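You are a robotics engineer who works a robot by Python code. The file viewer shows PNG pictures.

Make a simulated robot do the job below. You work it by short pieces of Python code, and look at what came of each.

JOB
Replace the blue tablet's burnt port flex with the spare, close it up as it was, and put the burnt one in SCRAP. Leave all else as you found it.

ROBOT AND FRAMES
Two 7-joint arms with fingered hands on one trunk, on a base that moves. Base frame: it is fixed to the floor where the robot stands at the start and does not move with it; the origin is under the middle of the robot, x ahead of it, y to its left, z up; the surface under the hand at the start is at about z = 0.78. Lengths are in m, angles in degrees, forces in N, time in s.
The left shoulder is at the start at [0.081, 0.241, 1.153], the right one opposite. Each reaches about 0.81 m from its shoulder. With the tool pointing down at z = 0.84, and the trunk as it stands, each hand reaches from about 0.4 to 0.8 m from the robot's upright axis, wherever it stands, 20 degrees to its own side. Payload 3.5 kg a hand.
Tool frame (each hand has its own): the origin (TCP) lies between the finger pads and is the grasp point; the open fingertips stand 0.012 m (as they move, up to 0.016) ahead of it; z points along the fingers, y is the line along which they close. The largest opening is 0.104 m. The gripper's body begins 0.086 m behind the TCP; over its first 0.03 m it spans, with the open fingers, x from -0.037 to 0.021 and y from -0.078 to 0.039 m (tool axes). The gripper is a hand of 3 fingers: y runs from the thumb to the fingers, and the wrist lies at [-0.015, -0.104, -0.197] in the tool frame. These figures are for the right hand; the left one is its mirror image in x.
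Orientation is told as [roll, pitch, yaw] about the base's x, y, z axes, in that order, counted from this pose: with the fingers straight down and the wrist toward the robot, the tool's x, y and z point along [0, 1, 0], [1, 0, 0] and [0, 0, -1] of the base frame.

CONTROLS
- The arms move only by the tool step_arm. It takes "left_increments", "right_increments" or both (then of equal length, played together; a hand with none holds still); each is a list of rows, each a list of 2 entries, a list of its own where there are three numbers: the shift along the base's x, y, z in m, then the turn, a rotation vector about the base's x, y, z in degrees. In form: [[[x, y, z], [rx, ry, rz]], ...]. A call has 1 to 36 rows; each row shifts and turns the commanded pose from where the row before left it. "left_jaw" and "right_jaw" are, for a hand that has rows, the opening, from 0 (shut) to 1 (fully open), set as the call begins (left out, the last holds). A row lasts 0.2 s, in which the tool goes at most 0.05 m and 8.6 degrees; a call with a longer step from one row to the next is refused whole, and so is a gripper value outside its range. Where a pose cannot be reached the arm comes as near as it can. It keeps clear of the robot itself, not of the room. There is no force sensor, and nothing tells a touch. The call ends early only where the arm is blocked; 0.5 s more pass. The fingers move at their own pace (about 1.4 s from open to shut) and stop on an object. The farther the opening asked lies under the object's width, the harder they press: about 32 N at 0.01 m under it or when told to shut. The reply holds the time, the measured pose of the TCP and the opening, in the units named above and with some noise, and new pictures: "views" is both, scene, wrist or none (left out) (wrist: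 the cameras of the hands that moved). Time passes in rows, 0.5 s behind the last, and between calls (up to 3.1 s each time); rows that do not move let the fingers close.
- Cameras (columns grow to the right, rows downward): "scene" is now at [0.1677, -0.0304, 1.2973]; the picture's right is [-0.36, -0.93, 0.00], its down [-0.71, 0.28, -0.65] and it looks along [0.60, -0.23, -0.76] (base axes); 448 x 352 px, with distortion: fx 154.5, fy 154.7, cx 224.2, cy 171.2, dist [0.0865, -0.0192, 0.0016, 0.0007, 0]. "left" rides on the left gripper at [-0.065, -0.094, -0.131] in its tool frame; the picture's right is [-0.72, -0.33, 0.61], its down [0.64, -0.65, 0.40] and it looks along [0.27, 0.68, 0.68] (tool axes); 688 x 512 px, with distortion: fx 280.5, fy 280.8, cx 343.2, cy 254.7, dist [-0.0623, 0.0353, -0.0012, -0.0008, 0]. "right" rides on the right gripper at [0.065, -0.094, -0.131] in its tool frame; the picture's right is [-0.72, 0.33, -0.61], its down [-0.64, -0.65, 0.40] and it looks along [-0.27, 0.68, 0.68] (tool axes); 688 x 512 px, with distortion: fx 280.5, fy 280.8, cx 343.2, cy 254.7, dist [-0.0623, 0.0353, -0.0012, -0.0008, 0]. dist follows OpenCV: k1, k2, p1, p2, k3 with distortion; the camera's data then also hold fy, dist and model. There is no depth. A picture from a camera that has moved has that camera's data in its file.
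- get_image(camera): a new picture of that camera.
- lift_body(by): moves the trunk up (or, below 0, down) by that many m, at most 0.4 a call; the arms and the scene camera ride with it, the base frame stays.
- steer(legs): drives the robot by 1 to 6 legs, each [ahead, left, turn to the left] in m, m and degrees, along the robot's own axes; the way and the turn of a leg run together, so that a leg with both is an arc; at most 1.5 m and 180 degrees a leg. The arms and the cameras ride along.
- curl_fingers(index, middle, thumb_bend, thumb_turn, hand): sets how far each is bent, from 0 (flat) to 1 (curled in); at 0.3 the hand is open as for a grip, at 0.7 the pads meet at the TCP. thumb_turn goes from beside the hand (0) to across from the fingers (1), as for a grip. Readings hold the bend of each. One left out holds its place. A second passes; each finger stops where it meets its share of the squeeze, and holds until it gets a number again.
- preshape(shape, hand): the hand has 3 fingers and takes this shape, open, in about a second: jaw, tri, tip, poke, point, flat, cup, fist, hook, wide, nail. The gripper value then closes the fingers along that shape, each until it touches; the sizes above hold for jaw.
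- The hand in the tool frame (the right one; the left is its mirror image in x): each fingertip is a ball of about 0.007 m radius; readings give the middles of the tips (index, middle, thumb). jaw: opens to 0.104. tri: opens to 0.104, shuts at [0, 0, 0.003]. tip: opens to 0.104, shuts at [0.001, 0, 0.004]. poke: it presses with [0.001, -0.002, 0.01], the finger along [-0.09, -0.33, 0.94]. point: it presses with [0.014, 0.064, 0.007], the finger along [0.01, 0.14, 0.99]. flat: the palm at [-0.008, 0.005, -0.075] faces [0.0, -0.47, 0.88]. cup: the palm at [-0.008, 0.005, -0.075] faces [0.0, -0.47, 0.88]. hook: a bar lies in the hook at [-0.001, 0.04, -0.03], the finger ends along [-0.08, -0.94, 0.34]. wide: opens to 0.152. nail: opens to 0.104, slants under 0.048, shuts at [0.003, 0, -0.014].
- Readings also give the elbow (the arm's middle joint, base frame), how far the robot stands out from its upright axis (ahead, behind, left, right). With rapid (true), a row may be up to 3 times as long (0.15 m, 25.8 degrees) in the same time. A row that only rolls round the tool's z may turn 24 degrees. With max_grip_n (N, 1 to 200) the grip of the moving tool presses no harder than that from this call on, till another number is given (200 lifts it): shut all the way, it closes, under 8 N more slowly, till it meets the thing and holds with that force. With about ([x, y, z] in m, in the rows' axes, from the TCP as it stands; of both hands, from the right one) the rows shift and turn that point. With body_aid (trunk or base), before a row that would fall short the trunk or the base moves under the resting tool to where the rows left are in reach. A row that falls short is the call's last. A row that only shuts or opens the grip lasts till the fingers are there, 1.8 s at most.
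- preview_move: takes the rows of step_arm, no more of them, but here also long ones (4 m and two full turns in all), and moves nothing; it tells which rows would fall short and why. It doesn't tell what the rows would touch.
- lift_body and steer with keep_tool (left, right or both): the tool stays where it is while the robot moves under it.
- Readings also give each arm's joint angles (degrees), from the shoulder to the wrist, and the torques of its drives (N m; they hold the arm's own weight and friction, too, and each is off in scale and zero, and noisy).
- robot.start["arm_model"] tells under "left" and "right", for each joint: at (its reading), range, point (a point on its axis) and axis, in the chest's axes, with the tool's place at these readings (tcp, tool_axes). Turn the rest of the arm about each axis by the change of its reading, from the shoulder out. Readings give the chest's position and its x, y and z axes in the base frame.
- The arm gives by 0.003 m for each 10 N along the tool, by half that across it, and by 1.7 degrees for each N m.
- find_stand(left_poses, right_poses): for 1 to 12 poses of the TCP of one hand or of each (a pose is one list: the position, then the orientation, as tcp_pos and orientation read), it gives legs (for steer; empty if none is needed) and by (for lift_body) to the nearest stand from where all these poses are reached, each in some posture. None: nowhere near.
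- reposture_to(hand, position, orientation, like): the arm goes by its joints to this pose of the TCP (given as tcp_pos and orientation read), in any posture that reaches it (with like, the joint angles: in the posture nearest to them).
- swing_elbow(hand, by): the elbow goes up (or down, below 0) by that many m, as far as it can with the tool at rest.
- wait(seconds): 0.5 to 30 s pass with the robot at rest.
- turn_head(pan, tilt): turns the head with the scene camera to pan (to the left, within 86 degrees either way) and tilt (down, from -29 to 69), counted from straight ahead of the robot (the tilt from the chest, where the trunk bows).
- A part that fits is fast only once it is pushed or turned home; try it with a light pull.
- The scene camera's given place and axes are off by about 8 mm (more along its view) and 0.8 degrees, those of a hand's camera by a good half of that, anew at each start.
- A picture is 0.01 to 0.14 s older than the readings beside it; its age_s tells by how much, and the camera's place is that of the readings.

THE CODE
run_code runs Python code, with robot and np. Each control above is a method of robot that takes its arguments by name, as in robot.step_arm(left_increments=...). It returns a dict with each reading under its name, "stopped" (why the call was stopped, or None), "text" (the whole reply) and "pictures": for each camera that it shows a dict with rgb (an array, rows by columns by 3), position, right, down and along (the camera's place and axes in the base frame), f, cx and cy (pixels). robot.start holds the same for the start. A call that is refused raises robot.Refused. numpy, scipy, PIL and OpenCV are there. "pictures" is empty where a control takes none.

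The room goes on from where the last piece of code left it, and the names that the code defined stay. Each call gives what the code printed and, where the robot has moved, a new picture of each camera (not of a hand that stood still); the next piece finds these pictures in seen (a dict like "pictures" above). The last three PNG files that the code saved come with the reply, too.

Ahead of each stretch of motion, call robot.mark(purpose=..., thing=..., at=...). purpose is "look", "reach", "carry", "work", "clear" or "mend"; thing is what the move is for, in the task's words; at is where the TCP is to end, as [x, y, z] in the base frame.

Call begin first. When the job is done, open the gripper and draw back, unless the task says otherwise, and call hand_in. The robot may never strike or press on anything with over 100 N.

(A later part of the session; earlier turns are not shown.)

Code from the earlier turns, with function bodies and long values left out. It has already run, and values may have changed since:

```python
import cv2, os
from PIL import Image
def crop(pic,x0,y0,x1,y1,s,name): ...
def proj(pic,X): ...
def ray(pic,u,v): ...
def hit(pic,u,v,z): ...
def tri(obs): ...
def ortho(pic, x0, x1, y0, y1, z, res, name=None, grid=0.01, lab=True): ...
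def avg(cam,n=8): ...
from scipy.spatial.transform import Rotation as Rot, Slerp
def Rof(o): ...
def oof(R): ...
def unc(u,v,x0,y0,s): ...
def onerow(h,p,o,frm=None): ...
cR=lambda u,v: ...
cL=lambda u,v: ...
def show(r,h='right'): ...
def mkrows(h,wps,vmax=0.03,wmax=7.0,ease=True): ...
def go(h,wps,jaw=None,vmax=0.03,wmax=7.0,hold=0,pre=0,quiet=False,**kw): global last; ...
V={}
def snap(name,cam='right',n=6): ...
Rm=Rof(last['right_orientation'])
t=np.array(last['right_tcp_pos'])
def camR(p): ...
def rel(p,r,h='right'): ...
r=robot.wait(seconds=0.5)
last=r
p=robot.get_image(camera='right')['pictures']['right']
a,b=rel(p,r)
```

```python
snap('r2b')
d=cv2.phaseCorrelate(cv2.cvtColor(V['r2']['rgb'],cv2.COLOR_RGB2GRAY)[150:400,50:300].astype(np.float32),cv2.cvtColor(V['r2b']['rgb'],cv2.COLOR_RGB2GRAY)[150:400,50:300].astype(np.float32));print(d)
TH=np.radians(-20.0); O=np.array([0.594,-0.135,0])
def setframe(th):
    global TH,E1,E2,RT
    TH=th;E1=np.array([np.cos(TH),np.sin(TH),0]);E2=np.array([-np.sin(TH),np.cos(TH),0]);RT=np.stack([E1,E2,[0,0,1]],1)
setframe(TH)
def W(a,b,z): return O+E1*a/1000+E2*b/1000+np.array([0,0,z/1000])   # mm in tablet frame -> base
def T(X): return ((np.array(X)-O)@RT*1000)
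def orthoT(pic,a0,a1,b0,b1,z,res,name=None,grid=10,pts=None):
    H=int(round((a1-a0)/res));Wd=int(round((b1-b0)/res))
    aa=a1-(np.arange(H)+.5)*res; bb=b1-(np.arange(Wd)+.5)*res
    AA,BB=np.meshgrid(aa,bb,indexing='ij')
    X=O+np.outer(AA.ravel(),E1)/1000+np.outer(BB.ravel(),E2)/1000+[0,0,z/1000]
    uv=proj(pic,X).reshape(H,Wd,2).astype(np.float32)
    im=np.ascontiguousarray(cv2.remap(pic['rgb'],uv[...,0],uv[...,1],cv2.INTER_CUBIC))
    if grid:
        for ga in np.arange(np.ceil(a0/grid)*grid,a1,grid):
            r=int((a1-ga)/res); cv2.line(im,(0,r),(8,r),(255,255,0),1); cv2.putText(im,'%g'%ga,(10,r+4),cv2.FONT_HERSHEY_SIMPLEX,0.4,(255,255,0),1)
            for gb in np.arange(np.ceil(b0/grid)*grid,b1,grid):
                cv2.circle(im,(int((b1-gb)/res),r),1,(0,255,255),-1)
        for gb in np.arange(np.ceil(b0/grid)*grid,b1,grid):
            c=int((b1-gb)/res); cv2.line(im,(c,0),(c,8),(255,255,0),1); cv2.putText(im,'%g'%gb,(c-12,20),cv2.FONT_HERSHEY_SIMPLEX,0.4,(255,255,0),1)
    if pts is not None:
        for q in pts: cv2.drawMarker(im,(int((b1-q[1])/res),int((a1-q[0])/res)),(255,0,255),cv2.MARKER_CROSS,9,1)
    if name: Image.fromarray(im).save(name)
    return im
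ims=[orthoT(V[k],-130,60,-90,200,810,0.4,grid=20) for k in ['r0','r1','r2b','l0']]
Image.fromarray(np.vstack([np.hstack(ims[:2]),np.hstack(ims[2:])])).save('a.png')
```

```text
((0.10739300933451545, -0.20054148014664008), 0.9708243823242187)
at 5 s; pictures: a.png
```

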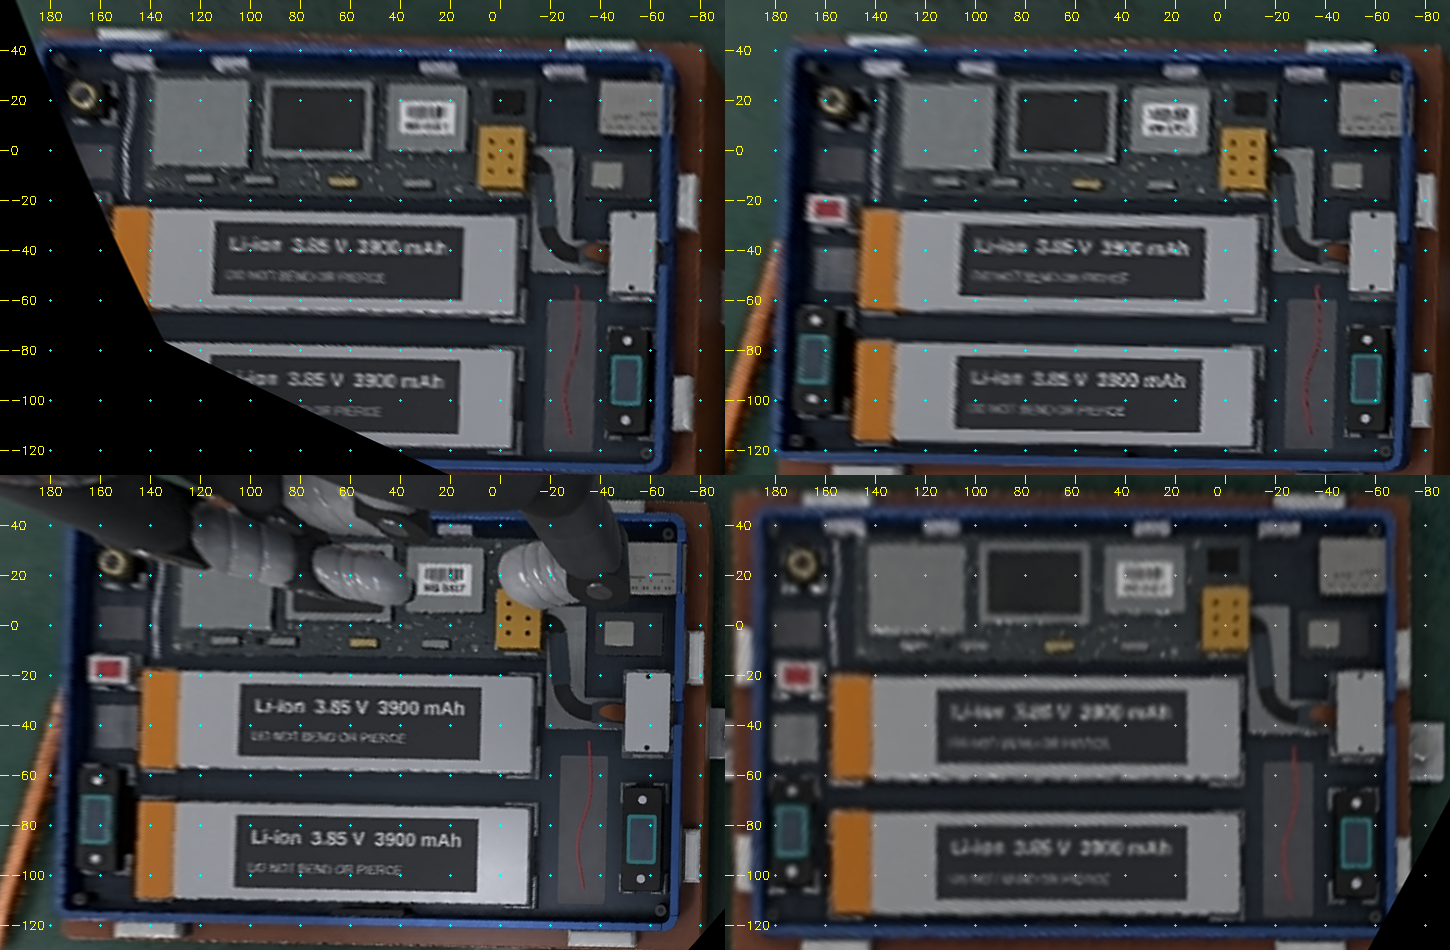

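```python
from scipy.optimize import least_squares
import copy
def gray(p):
    if 'g' not in p: p['g']=cv2.cvtColor(p['rgb'],cv2.COLOR_RGB2GRAY).astype(np.float32)
    return p['g']
def patch(p,X,U,Vv,half,res):
    n=int(round(half/res)); s=np.arange(-n,n+1)*res/1000
    A,B=np.meshgrid(s,s,indexing='ij')
    uv=proj(p,X+np.outer(A.ravel(),U)+np.outer(B.ravel(),Vv)).reshape(2*n+1,2*n+1,2).astype(np.float32)
    ok=(uv[...,0]>1)&(uv[...,0]<686)&(uv[...,1]>1)&(uv[...,1]<510)
    return cv2.remap(gray(p),uv[...,0],uv[...,1],cv2.INTER_CUBIC),ok
def match(pr,pn,X,U,Vv,half=5,srch=3,res=0.25,X2=None):
    t,ok=patch(pr,X,U,Vv,half,res)
    if not ok.all() or t.std()<4: return None
    X2=X if X2 is None else X2
    s,ok=patch(pn,X2,U,Vv,half+srch,res)
    if ok.mean()<0.6: return None
    t=cv2.GaussianBlur(t,(0,0),0.4/res);s=cv2.GaussianBlur(s,(0,0),0.4/res)
    m=cv2.matchTemplate(s,t,cv2.TM_CCOEFF_NORMED)
    i,j=np.unravel_index(m.argmax(),m.shape)
    if i in(0,m.shape[0]-1) or j in(0,m.shape[1]-1): return None
    g=np.array([m[i+1,j]-m[i-1,j],m[i,j+1]-m[i,j-1]])/2
    hxy=(m[i+1,j+1]+m[i-1,j-1]-m[i+1,j-1]-m[i-1,j+1])/4
    Hh=np.array([[m[i+1,j]+m[i-1,j]-2*m[i,j],hxy],[hxy,m[i,j+1]+m[i,j-1]-2*m[i,j]]])
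    ev=np.linalg.eigvalsh(-Hh)
    if ev[0]<=0 or ev[0]/ev[1]<0.12: return None
    dd=-np.linalg.solve(Hh,g)
    if np.abs(dd).max()>1.2: return None
    c=(m.shape[0]-1)/2
    Xn=X2+((i+dd[0]-c)*U+(j+dd[1]-c)*Vv)*res/1000
    uv=proj(pn,Xn)[0]
    if not(6<uv[0]<682 and 6<uv[1]<506): return None
    return uv,m[i,j],Xn
# nominal mounts (tool frame)
MN={'right':[np.array([0.065,-0.094,-0.1315]),Rot.from_matrix(np.array([[-0.7192,-0.6406,-0.2688],[0.3252,-0.6524,0.6846],[-0.6139,0.4051,0.6776]])).as_matrix()]}
a,b=rel(V['l0'],V['l0']['read'],'left');MN['left']=[np.array([-0.065,-0.094,-0.1315]),Rot.from_matrix(b).as_matrix()]
M={h:[MN[h][0].copy(),MN[h][1].copy()] for h in MN}
def setcam(p,t,R):
    m=M[p['cam']];p['position']=t+R@m[0];C=R@m[1];p['right'],p['down'],p['along']=C.T.copy()
    p['tcp']=[t.copy(),R.copy()]
def meas(p):
    h=p['cam'];return np.array(p['read'][h+'_tcp_pos'],float),Rof(p['read'][h+'_orientation'])
for k in V: setcam(V[k],*meas(V[k]))
FE=[]  # features: dict(X,U,V,ref,obs{view:uv})
def handmask(p):
    m=np.zeros((512,688),np.uint8)
    poly=np.array([(688,270),(560,225),(430,192),(375,228),(333,280),(340,305),(300,335),(285,400),(320,432),(400,428),(465,385),(530,470),(580,512),(688,512)])
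    if p['cam']=='left': poly=np.stack([687-poly[:,0],poly[:,1]],1)
    cv2.fillPoly(m,[poly],1);return m
HM={'right':handmask({'cam':'right'}),'left':handmask({'cam':'left'})}
def vis(p,X,mg=0):
    uv=proj(p,X)[0]
    return 8<uv[0]<680 and 8<uv[1]<504 and not HM[p['cam']][int(uv[1]),int(uv[0])]
def addfeat(ref,a0,a1,b0,b1,z,n=120,dmin=6,tag='tab'):
    p=V[ref];res=0.3
    g=cv2.cvtColor(orthoT(p,a0,a1,b0,b1,z,res,grid=0),cv2.COLOR_RGB2GRAY)
    pts=cv2.goodFeaturesToTrack(cv2.GaussianBlur(g,(0,0),1.5),n,0.01,dmin/res,blockSize=11)
    for (c,r_), in pts:
        X=W(a1-(r_+.5)*res,b1-(c+.5)*res,z)
        if vis(p,X): FE.append(dict(X=X,U=E1.copy(),V=E2.copy(),ref=ref,obs={ref:proj(p,X)[0]},tag=tag))
def onplane(f):
    p=V[f['ref']];d=ray(p,*f['obs'][f['ref']]);n=np.cross(f['U'],f['V'])
    return p['position']+d*((f['X']-p['position'])@n)/(d@n)
def track(k,srch=3,half=5,thr=0.85,tags=None):
    n=0
    for f in FE:
        if f['ref']==k or (tags and f['tag'] not in tags): continue
        f['obs'].pop(k,None)
        if not vis(V[k],f['X']): continue
        m=match(V[f['ref']],V[k],onplane(f),f['U'],f['V'],half,srch,0.25 if srch<6 else 0.5,X2=f['X'])
        if m and m[1]>thr: f['obs'][k]=m[0];n+=1
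    return n
addfeat('r2b',-120,45,-75,175,810,200)
print(len(FE))
for k in ['r0','r1','l0','r2']: print(k,track(k,srch=14,half=10,thr=0.8))
TIP=[] # (view, tool xyz, uv)
def fproj(p,pos,C,X):
    d=(X-pos)@C;x=d[:,0]/d[:,2];y=d[:,1]/d[:,2]
    k1,k2,p1,p2,k3=p['dist'];r2=x*x+y*y;rad=1+k1*r2+k2*r2*r2
    return np.stack([p['f']*(x*rad+2*p1*x*y+p2*(r2+2*x*x))+p['cx'],p['fy']*(y*rad+p1*(r2+2*y*y)+2*p2*x*y)+p['cy']],-1)
from scipy.sparse import lil_matrix
def BA(views,sp=0.0004,sr=0.15,tipw=1.0,verbose=True):
    fs=[f for f in FE if sum(k in views for k in f['obs'])>=2]
    hs=['right','left'];nv=len(views)
    x0=np.zeros(12+6*nv+3*len(fs))
    for i,h in enumerate(hs):
        x0[6*i:6*i+3]=(M[h][0]-MN[h][0])*1000;x0[6*i+3:6*i+6]=Rot.from_matrix(M[h][1]@MN[h][1].T).as_rotvec(degrees=True)
    ms=[meas(V[k]) for k in views]
    for i,k in enumerate(views):
        t,R=V[k]['tcp'];x0[12+6*i:15+6*i]=(t-ms[i][0])*1000;x0[15+6*i:18+6*i]=Rot.from_matrix(R@ms[i][1].T).as_rotvec(degrees=True)
    o=12+6*nv;x0[o:]=np.array([f['X'] for f in fs]).ravel()*1000
    idx=[np.array([j for j,f in enumerate(fs) if k in f['obs']],int) for k in views]
    uvs=[np.array([fs[j]['obs'][k] for j in ii]).reshape(-1,2) for k,ii in zip(views,idx)]
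    def unpack(x):
        Mm={h:[MN[h][0]+x[6*i:6*i+3]/1000,Rot.from_rotvec(x[6*i+3:6*i+6],degrees=True).as_matrix()@MN[h][1]] for i,h in enumerate(hs)}
        ps=[(ms[i][0]+x[12+6*i:15+6*i]/1000,Rot.from_rotvec(x[15+6*i:18+6*i],degrees=True).as_matrix()@ms[i][1]) for i in range(nv)]
        return Mm,ps,x[o:].reshape(-1,3)/1000
    def fun(x):
        Mm,ps,X=unpack(x);out=[]
        for i,k in enumerate(views):
            m=Mm[V[k]['cam']];t,R=ps[i]
            e=(fproj(V[k],t+R@m[0],R@m[1],X[idx[i]])-uvs[i])/0.3
            n=np.linalg.norm(e,axis=1,keepdims=True)+1e-9
            out.append((e/n*np.sqrt(2*np.log1p(n*n/2))).ravel())
        out.append(x[:12]/np.tile([5,5,5,.6,.6,.6],2))
        out.append(x[12:o]/np.tile([sp*1000]*3+[sr]*3,nv))
        for k,xyz,uv in TIP:
            m=Mm[V[k]['cam']];out.append((fproj(V[k],m[0],m[1],np.array([xyz]))[0]-uv)*tipw)
        return np.concatenate(out)
    r0=fun(x0);S=lil_matrix((len(r0),len(x0)),dtype=int);row=0
    for i,k in enumerate(views):
        hi=hs.index(V[k]['cam'])
        for j in idx[i]:
            S[row:row+2,6*hi:6*hi+6]=1;S[row:row+2,12+6*i:18+6*i]=1;S[row:row+2,o+3*j:o+3*j+3]=1;row+=2
    for j in range(o): S[row,j]=1;row+=1
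    S[row:,:12]=1
    from scipy.optimize._numdiff import approx_derivative,group_columns
    import scipy.sparse as sps, scipy.sparse.linalg as spl
    S=S.tocsc();grp=group_columns(S);x=x0.copy();lam=1e-3;c=(r0**2).sum()
    for it in range(40):
        J=approx_derivative(fun,x,method='2-point',abs_step=1e-4,sparsity=(S,grp)).tocsc();r_=fun(x);H=(J.T@J).tocsc()
        while True:
            dx=-spl.spsolve(H+lam*sps.eye(len(x),format='csc'),J.T@r_);c2=(fun(x+dx)**2).sum()
            if c2<c or lam>1e6: break
            lam=lam*10
        if c2>=c: break
        x=x+dx;lam=max(lam/10,1e-4);done=c-c2<1e-2;c=c2
        if done: break
    Mm,ps,X=unpack(x);M.update(Mm)
    for k,pp in zip(views,ps): setcam(V[k],*pp)
    for f,xx in zip(fs,X): f['X']=xx;f['ok']=True
    if verbose:
        cov=np.sqrt(np.diag(spl.splu(H+1e-6*sps.eye(len(x),format='csc')).solve(np.eye(len(x))[:,:12])[:12]))
        print('mount R',x[:6].round(2),'+-',cov[:6].round(2));print('mount L',x[6:12].round(2),'+-',cov[6:].round(2))
        for i,k in enumerate(views):
            e=np.linalg.norm(proj(V[k],X[idx[i]])-uvs[i],axis=1) if len(idx[i]) else np.zeros(1)
            print(k,len(idx[i]),'med',np.median(e).round(2),'d',x[12+6*i:18+6*i].round(2))
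        for k,xyz,uv in TIP:
            m=M[V[k]['cam']];print('tip',k,(fproj(V[k],m[0],m[1],np.array([xyz]))[0]-uv).round(1))
vs=['r0','r1','r2','r2b','l0']
BA(vs)
for k in ['r0','r1','l0','r2']: print(k,track(k))
BA(vs)
```

```text
154
r0 87
r1 117
l0 85
r2 128
mount R [-1.34  5.6  -3.5  -0.44 -0.61 -0.49] +- [1.36 1.17 3.7  0.15 0.15 0.37]
mount L [ 4.44  4.16  3.47 -0.35 -0.56  0.46] +- [1.92 1.97 3.7  0.28 0.26 0.38]
r0 87 med 0.12 d [-0.03 -0.16  0.12 -0.02  0.09  0.03]
r1 117 med 0.07 d [ 0.04  0.19 -0.21  0.02 -0.04 -0.04]
r2 128 med 0.07 d [ 0.08  0.14 -0.02  0.08 -0.02  0.06]
r2b 130 med 0.07 d [-0.1  -0.19  0.14 -0.02 -0.01 -0.01]
l0 85 med 0.09 d [ 0.03  0.03 -0.02 -0.04 -0.02 -0.03]
r0 72
r1 103
l0 89
r2 113
mount R [-1.88  5.34 -2.76 -0.49 -0.58 -0.5 ] +- [1.38 1.17 3.7  0.15 0.15 0.37]
mount L [ 3.24  4.67  2.72 -0.29 -0.37  0.43] +- [1.88 1.89 3.7  0.27 0.26 0.38]
r0 72 med 0.1 d [-0.   -0.17  0.04 -0.03  0.05  0.03]
r1 103 med 0.09 d [-0.04  0.19 -0.13 -0.   -0.03 -0.05]
r2 113 med 0.07 d [ 0.11  0.15 -0.03  0.08 -0.    0.07]
r2b 117 med 0.07 d [-0.1  -0.18  0.14 -0.03  0.   -0.02]
l0 89 med 0.1 d [ 0.03  0.02 -0.02 -0.03 -0.01 -0.03]
at 5 s; pictures: none, as the robot has not moved
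```

```python
def sphere_outline(p,c,rad,n=60):
    d=c-p['position'];D=np.linalg.norm(d);d/=D
    u=np.cross(d,[0,0,1.]);u/=np.linalg.norm(u);v=np.cross(d,u)
    a=np.linspace(0,2*np.pi,n);rr=rad*np.sqrt(1-(rad/D)**2)
    return proj(p,c-d*rad*rad/D+rr*(np.outer(np.cos(a),u)+np.outer(np.sin(a),v)))
def overlay(p,x0,y0,x1,y1,s,name=None,lines=(),tips=True,pts=(),gam=1.0):
    c=cv2.resize(p['rgb'][y0:y1,x0:x1],None,fx=s,fy=s,interpolation=cv2.INTER_CUBIC)
    if gam!=1: c=(255*(c/255.)**gam).astype(np.uint8)
    f=lambda uv:np.round(((uv-[x0,y0]+.5)*s-.5)*16).astype(np.int32)
    if tips:
        t,R=p['tcp']
        for q in p['read'][p['cam']+'_fingertips'][::2]:
            cv2.polylines(c,[f(sphere_outline(p,t+R@np.array(q),0.007))],True,(0,255,0),1,cv2.LINE_AA,4)
    for L in lines: cv2.polylines(c,[f(proj(p,L))],False,(255,0,255),1,cv2.LINE_AA,4)
    for X in pts: cv2.drawMarker(c,tuple(int(z) for z in f(proj(p,X)[0])//16),(0,255,255),cv2.MARKER_CROSS,11,1)
    if name: Image.fromarray(c).save(name)
    return c
overlay(V['r2b'],295,255,385,385,9,'a.png');
a=overlay(V['r0'],325,225,405,295,9);b=overlay(V['r0'],245,385,325,455,9);Image.fromarray(np.hstack([a,b])).save('b.png')
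```

```text
at 5 s; pictures: a.png, b.png
```

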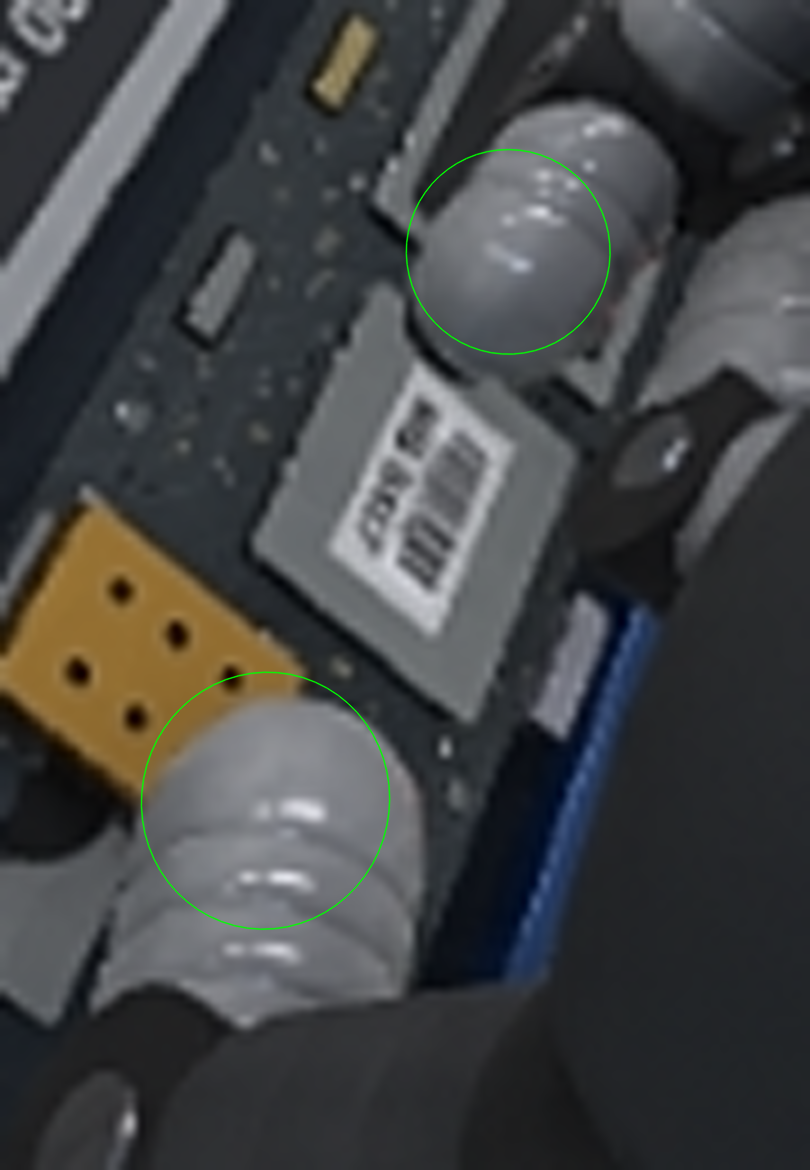

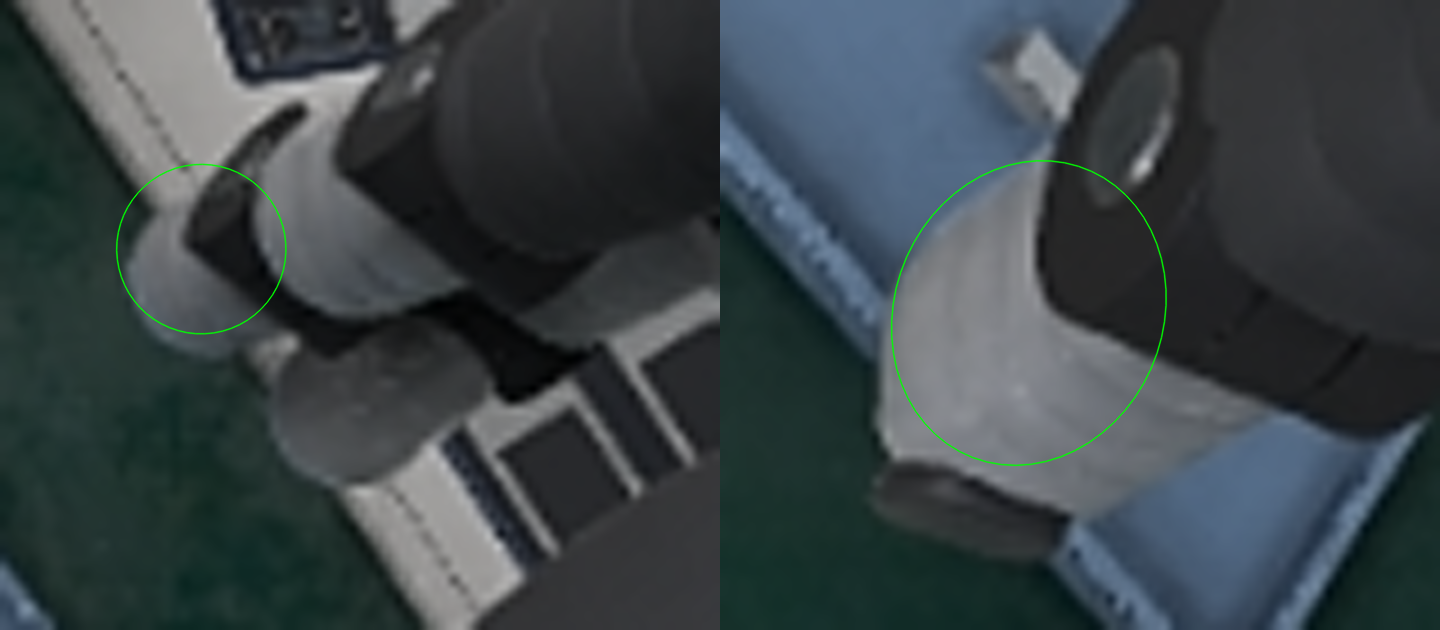

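```python
TIP=[('r2b',V['r2b']['read']['right_fingertips'][0],np.array(unc(513,283,295,255,9))),
     ('r2b',V['r2b']['read']['right_fingertips'][2],np.array(unc(283,833,295,255,9))),
     ('r0',V['r0']['read']['right_fingertips'][0],np.array(unc(210,274,325,225,9)))]
BA(vs)
for k in ['r0','r1','l0','r2']: print(k,track(k))
BA(vs)
overlay(V['r2b'],295,255,385,385,9,'a.png');
XX=np.array([T(f['X']) for f in FE if f.get('ok') and len(f['obs'])>=4])
im=orthoT(V['r1'],-125,50,-80,130,808,0.15,grid=10)
for q in XX:
    cv2.putText(im,'%.1f'%(q[2]-800),(int((130-q[1])/0.15),int((50-q[0])/0.15)),cv2.FONT_HERSHEY_SIMPLEX,0.5,(0,255,0),1)
Image.fromarray(im).save('b.png')
```

```text
mount R [-0.37  6.4  -3.3  -0.38 -0.61 -0.69] +- [1.02 0.58 1.21 0.14 0.15 0.25]
mount L [ 3.18  4.27  3.98 -0.19 -0.45  0.24] +- [1.86 1.8  1.62 0.26 0.26 0.28]
r0 72 med 0.1 d [-0.16 -0.11 -0.09 -0.09  0.05  0.05]
r1 103 med 0.09 d [ 0.05  0.03 -0.17 -0.03 -0.04 -0.04]
r2 113 med 0.08 d [0.14 0.2  0.05 0.09 0.04 0.07]
r2b 117 med 0.07 d [-0.06 -0.14  0.23 -0.02  0.05 -0.02]
l0 89 med 0.1 d [ 0.03  0.02 -0.03 -0.03 -0.01 -0.01]
tip r2b [ 0.6 -0.3]
tip r2b [-0.9 -0.1]
tip r0 [ 0.1 -0.1]
r0 73
r1 103
l0 90
r2 114
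mount R [-0.4   6.43 -3.29 -0.38 -0.6  -0.69] +- [1.01 0.57 1.21 0.14 0.15 0.25]
mount L [ 3.24  4.23  4.   -0.19 -0.45  0.24] +- [1.85 1.8  1.62 0.26 0.26 0.28]
r0 73 med 0.1 d [-0.16 -0.11 -0.1  -0.09  0.05  0.05]
r1 103 med 0.08 d [ 0.05  0.03 -0.16 -0.03 -0.04 -0.04]
r2 114 med 0.08 d [0.15 0.2  0.05 0.09 0.05 0.07]
r2b 117 med 0.07 d [-0.06 -0.14  0.23 -0.02  0.05 -0.02]
l0 90 med 0.1 d [ 0.03  0.02 -0.03 -0.03 -0.01 -0.01]
tip r2b [ 0.6 -0.3]
tip r2b [-0.9 -0.1]
tip r0 [ 0.1 -0.1]
at 5 s; pictures: a.png, b.png
```

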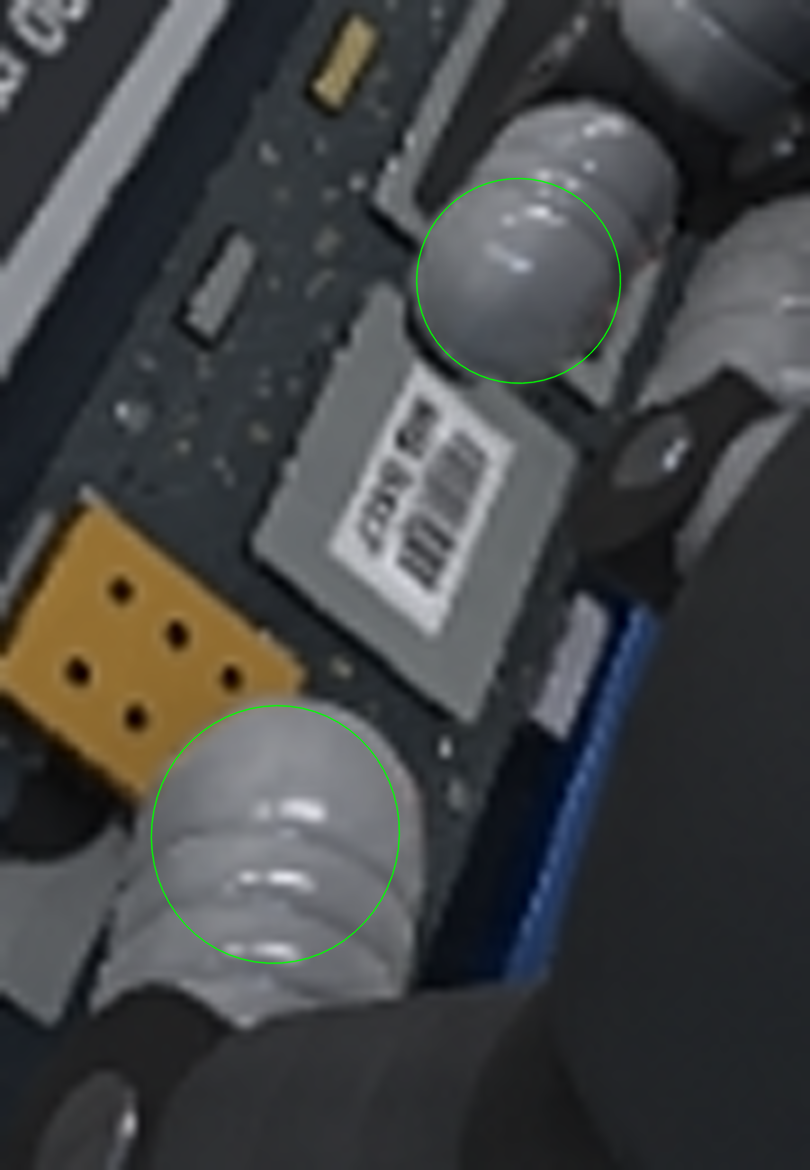

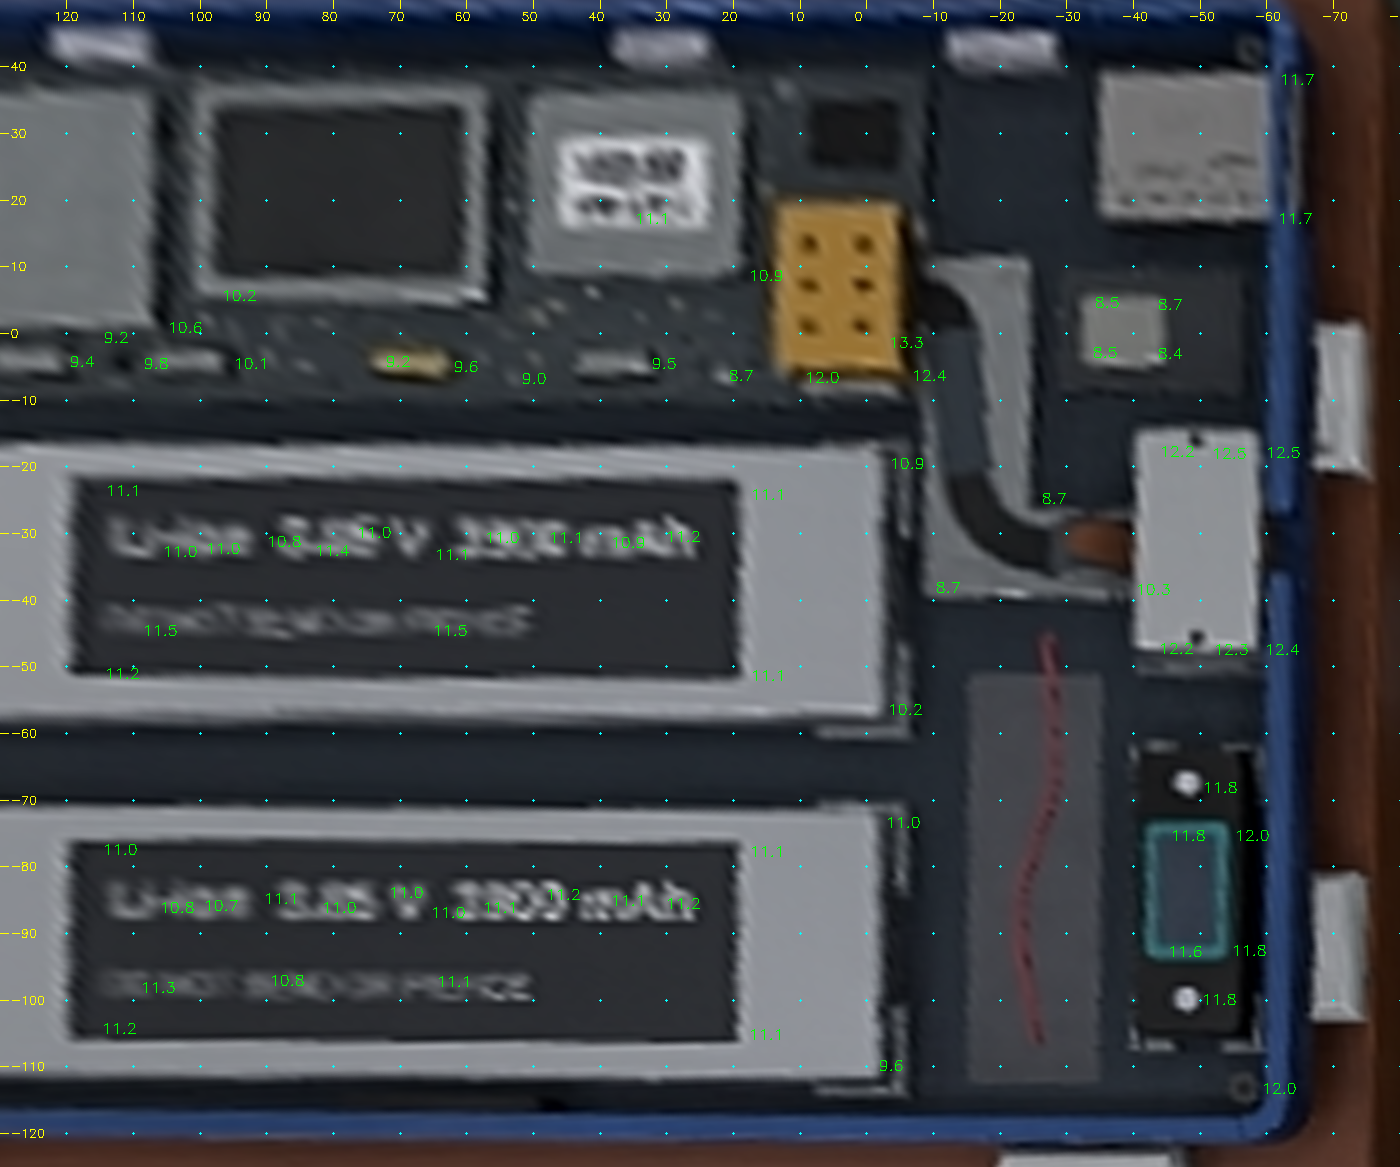

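```python
def multi(keys,a0,a1,b0,b1,z,res,name,grid=5,pts=None,ncol=None,gam=1.0):
    ims=[orthoT(V[k],a0,a1,b0,b1,z,res,grid=grid,pts=pts) for k in keys]
    ncol=ncol or len(ims)
    while len(ims)%ncol: ims.append(ims[0]*0)
    im=np.vstack([np.hstack(ims[i:i+ncol]) for i in range(0,len(ims),ncol)])
    if gam!=1: im=(255*(im/255.)**gam).astype(np.uint8)
    Image.fromarray(im).save(name)
multi(['r0','r1','r2b','l0'],-18,22,-22,20,813.3,0.07,'a.png',ncol=2,gam=0.8)
multi(['r0','r1','r2b','l0'],-56,-12,-72,-28,812.3,0.07,'b.png',ncol=2,gam=0.8)
overlay(V['r2b'],175,300,335,420,9,'c.png',tips=False,gam=0.6);
```

```text
at 5 s; pictures: a.png, b.png, c.png
```

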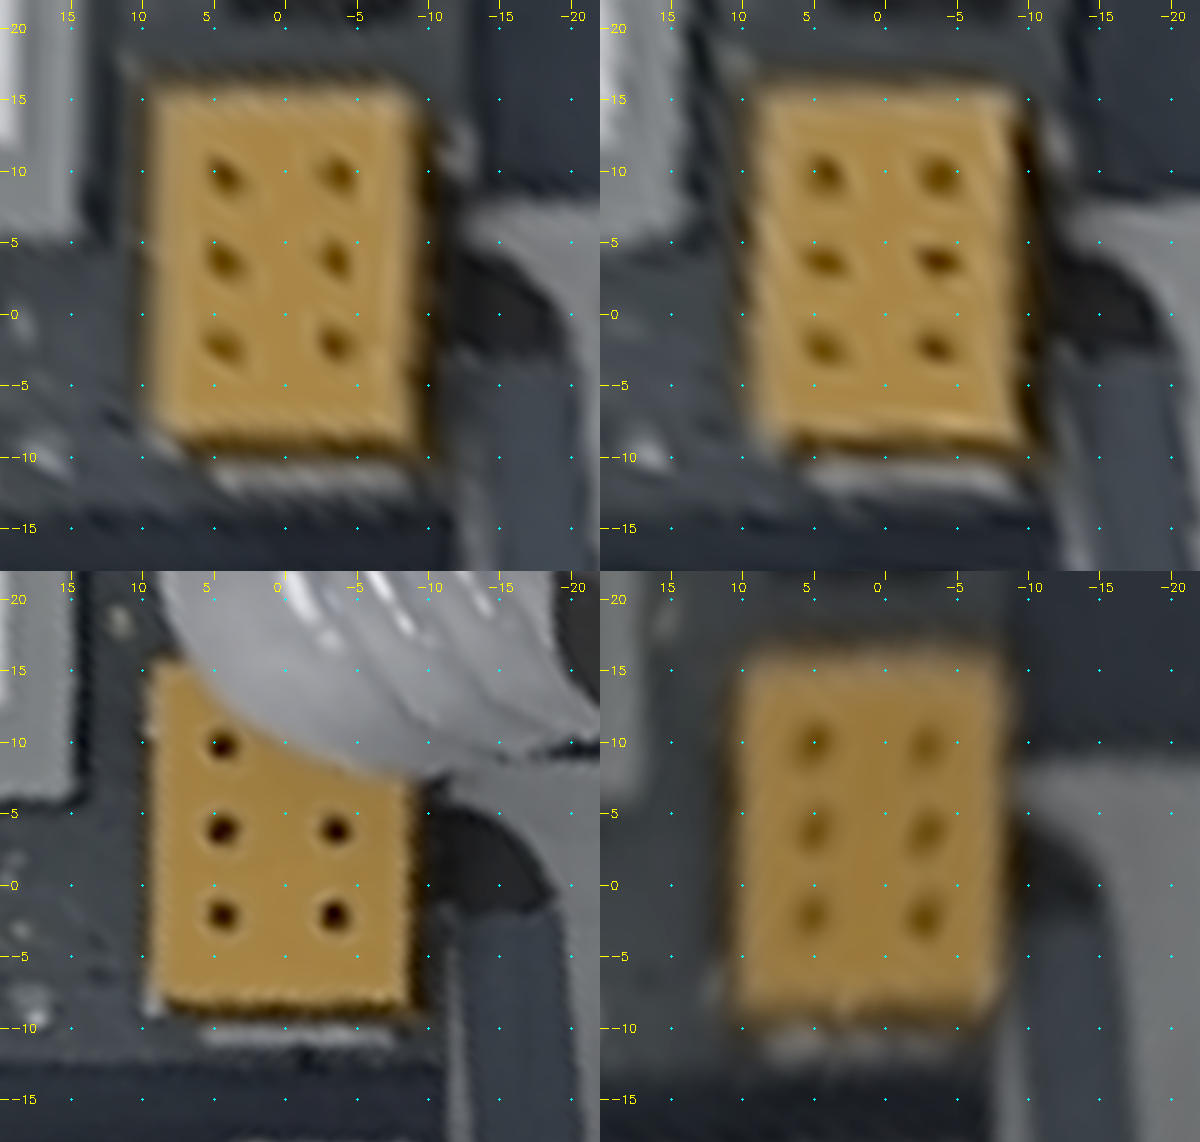

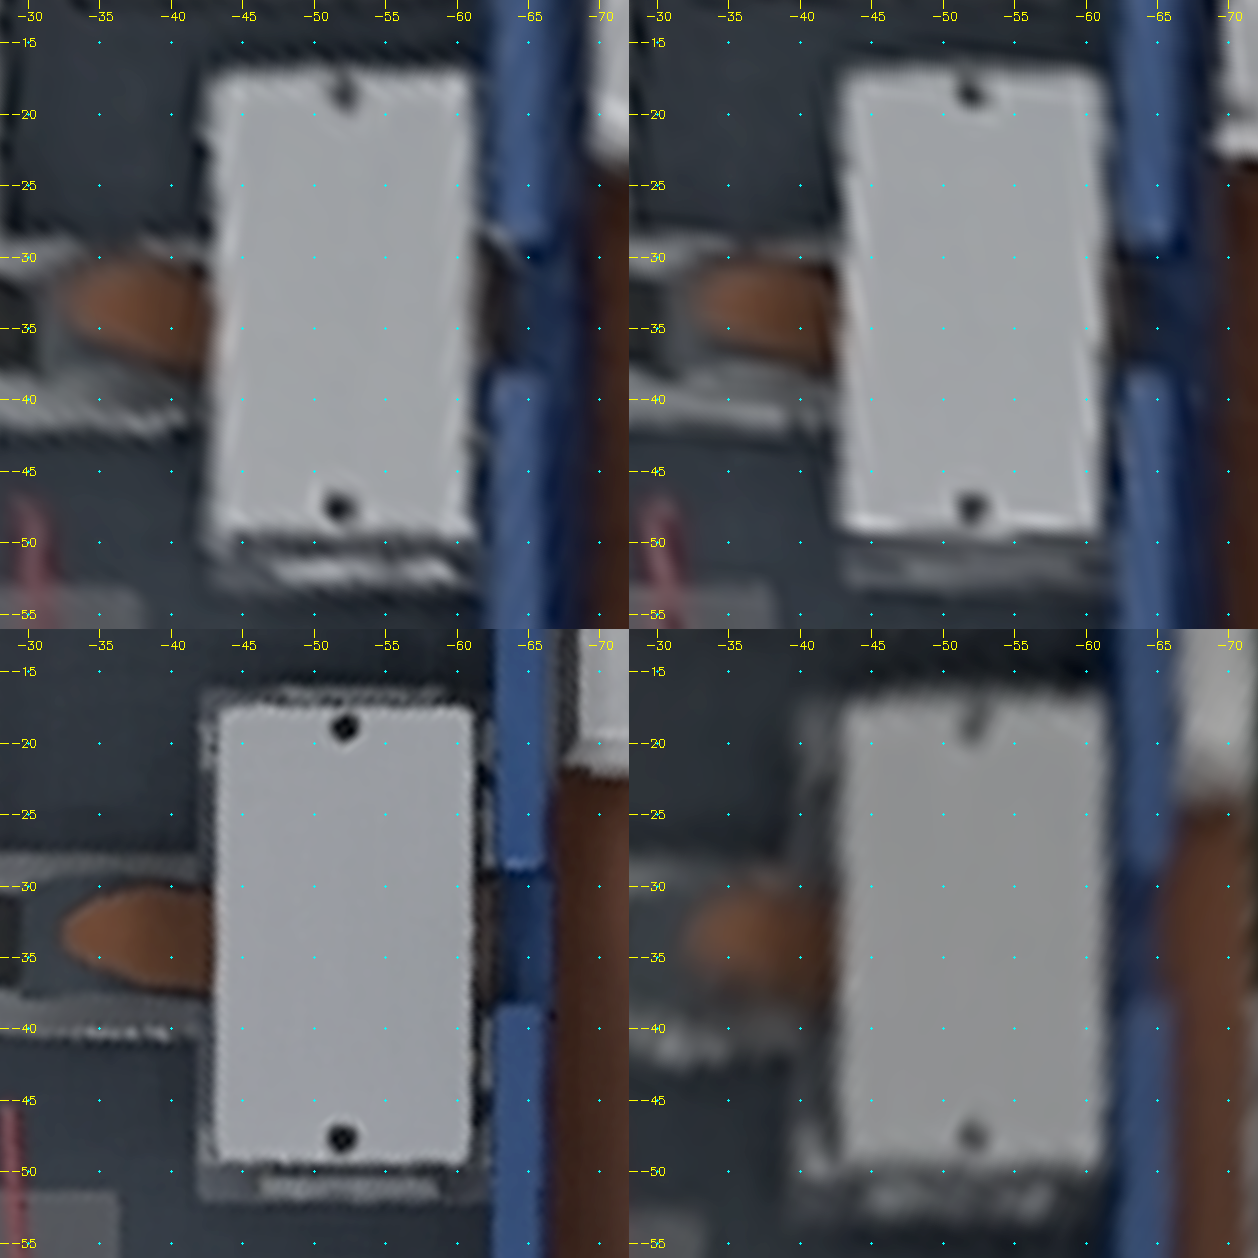

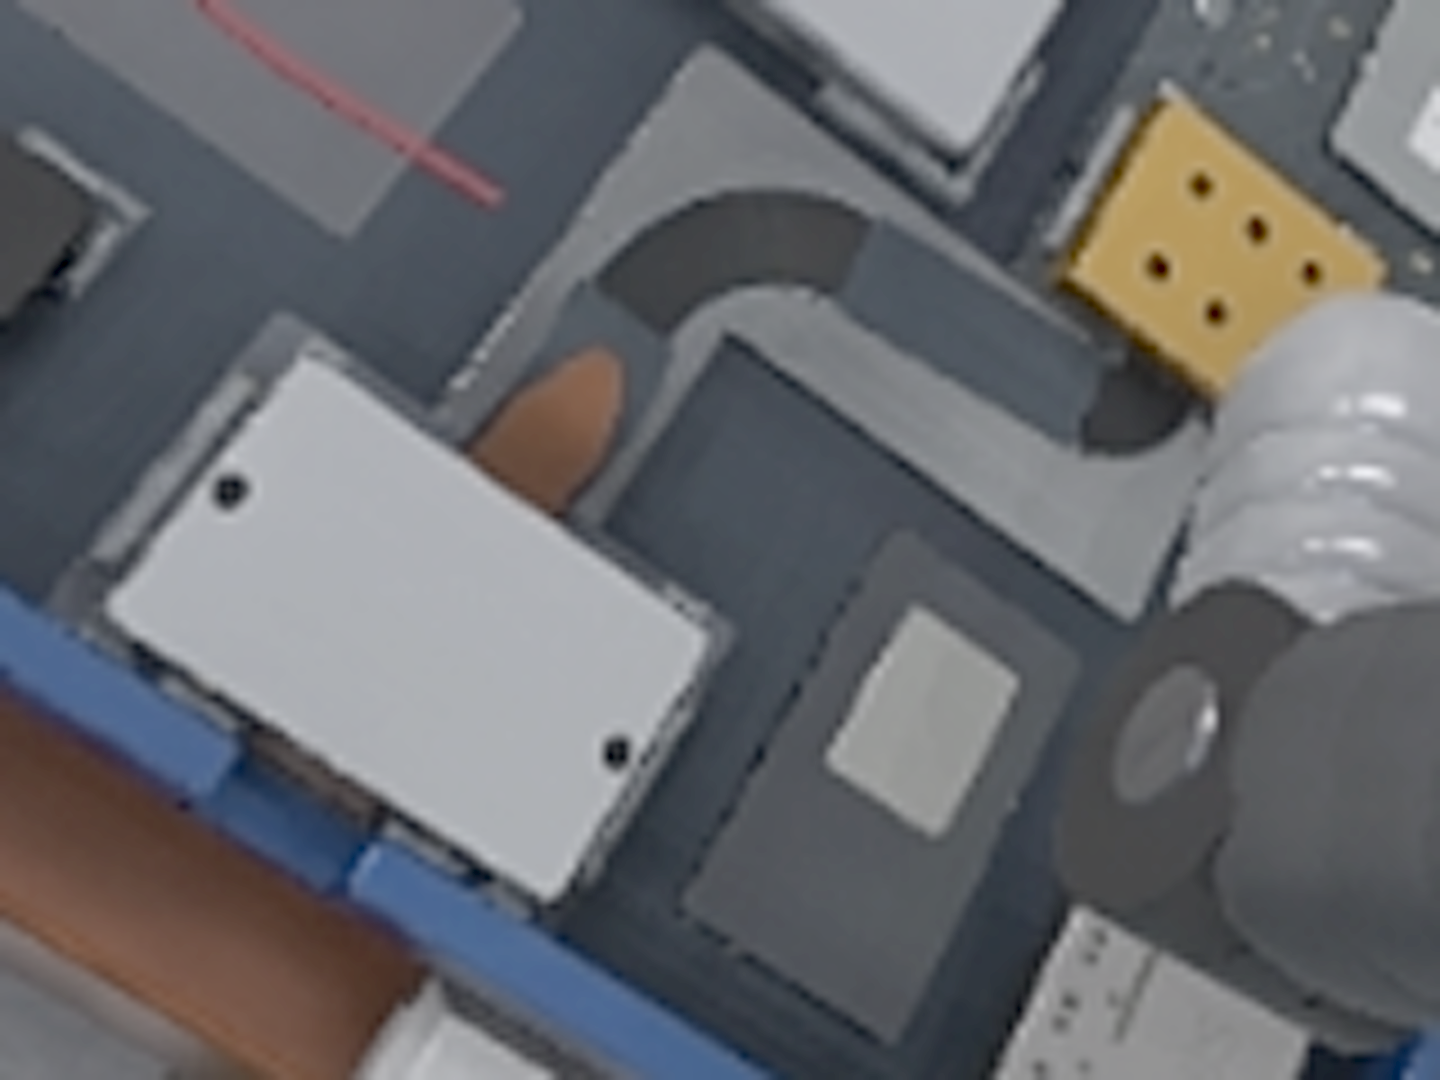

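```python
def locate(k,srch=3,verbose=True,tags=None):
    p=V[k];setcam(p,*meas(p))
    for it in range(2):
        track(k,srch=srch if it==0 else 2,tags=tags)
        fs=[f for f in FE if f.get('ok') and k in f['obs'] and not f.get('gone')]
        if len(fs)<6: print('few features',len(fs));return
        X=np.array([f['X'] for f in fs]);uv=np.array([f['obs'][k] for f in fs]);t0,Rm=meas(p);m=M[p['cam']]
        def pose(x): return t0+x[:3]/1000,Rot.from_rotvec(x[3:],degrees=True).as_matrix()@Rm
        def fun(x):
            t,R=pose(x);return np.r_[((fproj(p,t+R@m[0],R@m[1],X)-uv)/0.25).ravel(),x/[1,1,1,.3,.3,.3]]
        s=least_squares(fun,np.zeros(6),loss='cauchy');setcam(p,*pose(s.x))
    if verbose:
        e=np.linalg.norm(proj(p,X)-uv,axis=1)
        print(k,'n',len(fs),'med',np.median(e).round(2),'vis-meas',np.r_[s.x[:3]@RT,s.x[3:]].round(2))
        state(k)
def state(k):
    p=V[k];t,R=p['tcp'];h=p['cam'];tp=[T(t+R@np.array(q)) for q in p['read'][h+'_fingertips']]
    print('  tcpT',T(t).round(2),'ori',oof(R).round(2),'cmdT',T(p['cmd'][0]).round(2),'index',tp[0].round(1),'thumb',tp[2].round(1),'mid',((tp[0]+tp[2])/2).round(1))
def look(k,n=6,**kw):
    snap(k,n=n);setcam(V[k],*meas(V[k]));locate(k,**kw);return V[k]
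# features on the moving parts are not landmarks
def retire(a0,a1,b0,b1):
    for f in FE:
        q=T(f['X'])
        if a0<q[0]<a1 and b0<q[1]<b1: f['gone']=True
retire(-13,21,-14,15);retire(-54,-13,-66,-38);retire(-42,10,-45,-8)
r=go('right',[(W(4.5,0.8,822)+[0.0005,0,0],[0,0,70]),(W(4.5,0.8,812)+[0.0005,0,0],[0,0,70],0.008)],jaw=0.2,vmax=0.015,hold=2)
look('r3')
overlay(V['r3'],270,240,400,390,8,'a.png',gam=0.8);
```

```text
t 5.8 stop None | pos [0.599, -0.1342, 0.8102] ori [-0.2, 0.2, 70.0] w 0.0197 tips [[0.0034, 0.0177, -0.0143], [-0.0095, -0.0034, -0.0466], [0.0021, -0.0174, -0.0148]] bend [0.72, 0.93, 0.5, 1.0]
   q [56.6, 17.4, -30.9, 66.9, 62.2, -78.4, -49.8] tq [12.95, 2.08, 3.25, 4.17, 0.4, 0.23, 0.09] chest [0.061, -0.0002, 1.1564]
   cmd [ 0.599  -0.1358  0.812 ] [ 0.  0. 70.] rows 5
r3 n 88 med 0.11 vis-meas [-0.49 -1.87  1.34 -0.02 -0.04  0.  ]
  tcpT [3.9400e+00 5.9000e-01 8.1154e+02] ori [-0.24  0.21 70.  ] cmdT [  4.97   0.97 812.  ] index [5.000e-01 1.830e+01 8.258e+02] thumb [  1.8 -16.8 826.4] mid [1.100e+00 8.000e-01 8.261e+02]
at 6 s; pictures: scene, right, a.png
```

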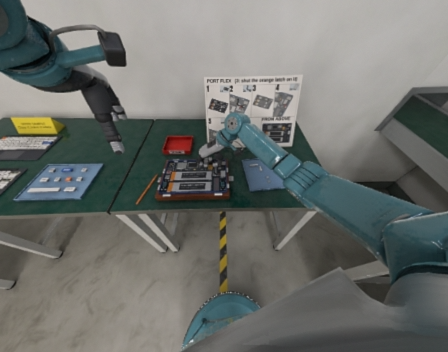

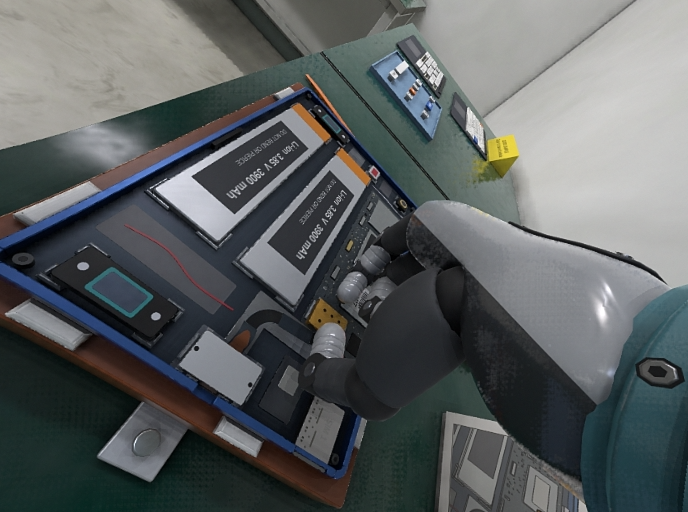

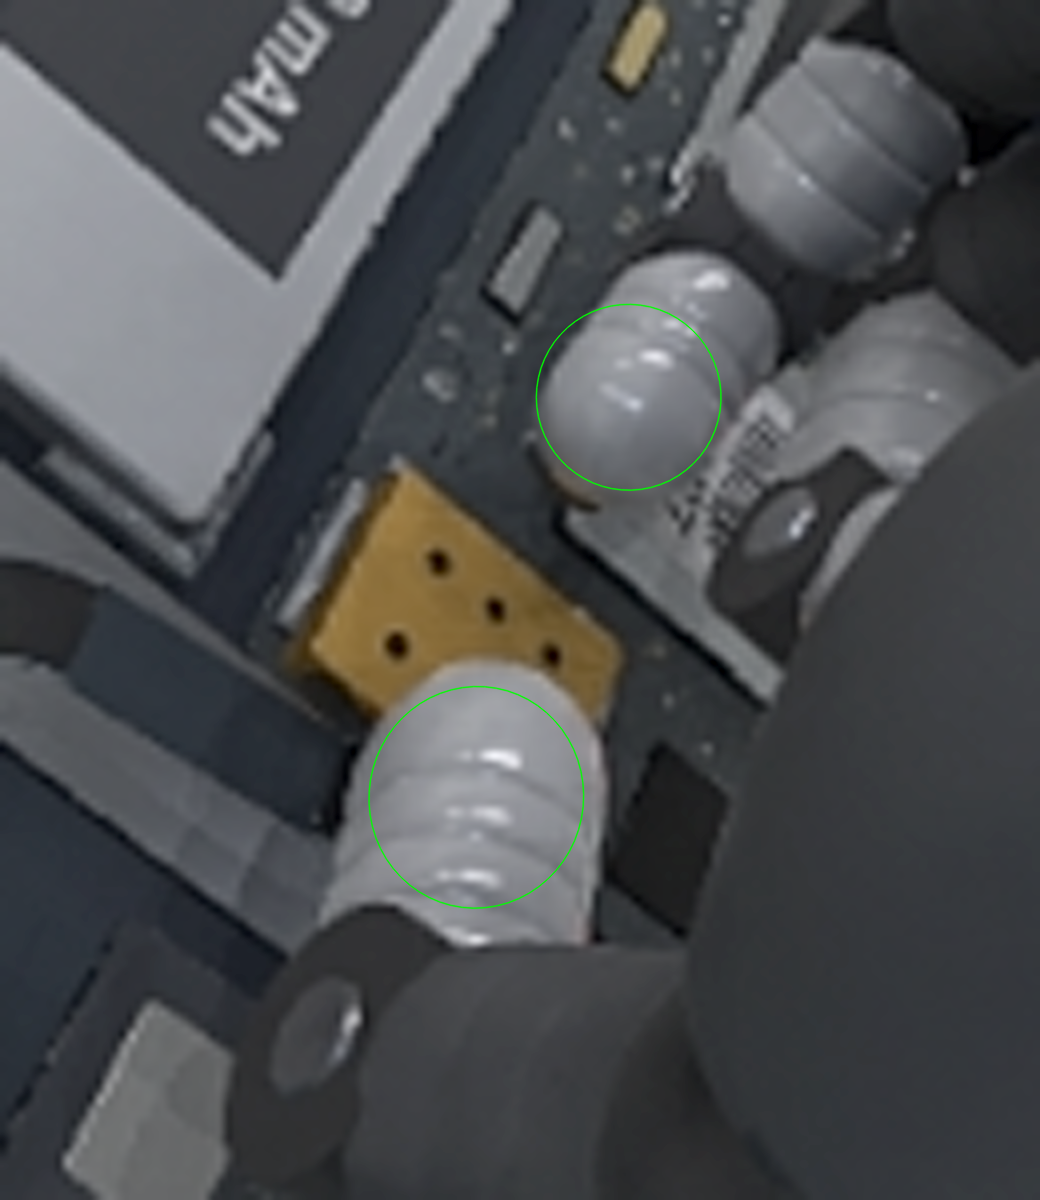

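```python
np.set_printoptions(suppress=True,linewidth=160)
print(seen['right']['position'],seen['right']['age_s'])
def still(t=0.5):
    global last
    last=robot.wait(seconds=t);show(last);return last
still()
look('r3b')
print(robot.get_image(camera='right')['pictures']['right']['position'])
overlay(V['r3b'],270,240,400,390,8,'a.png',gam=0.8);
```

```text
[ 0.5037 -0.2004  0.944 ] 0.041
t 6.3 stop None | pos [0.5989, -0.1344, 0.8102] ori [-0.2, 0.2, 70.0] w 0.0206 tips [[0.0021, 0.0171, -0.0147], [-0.0095, -0.0034, -0.0466], [0.0015, -0.0183, -0.0149]] bend [0.72, 0.93, 0.5, 1.0]
   q [56.6, 17.5, -30.9, 67.0, 62.2, -78.5, -49.8] tq [13.43, 2.05, 3.04, 4.0, 0.42, 0.26, 0.06] chest [0.0611, -0.0002, 1.1564]
r3b n 88 med 0.11 vis-meas [-0.46 -1.88  1.38 -0.05 -0.04 -0.  ]
  tcpT [  3.94   0.36 811.58] ori [-0.25  0.23 70.  ] cmdT [  4.97   0.97 812.  ] index [  1.8  17.5 826.2] thumb [  2.4 -17.9 826.5] mid [  2.1  -0.2 826.4]
[ 0.5037 -0.2006  0.944 ]
at 6 s; pictures: scene, a.png
```

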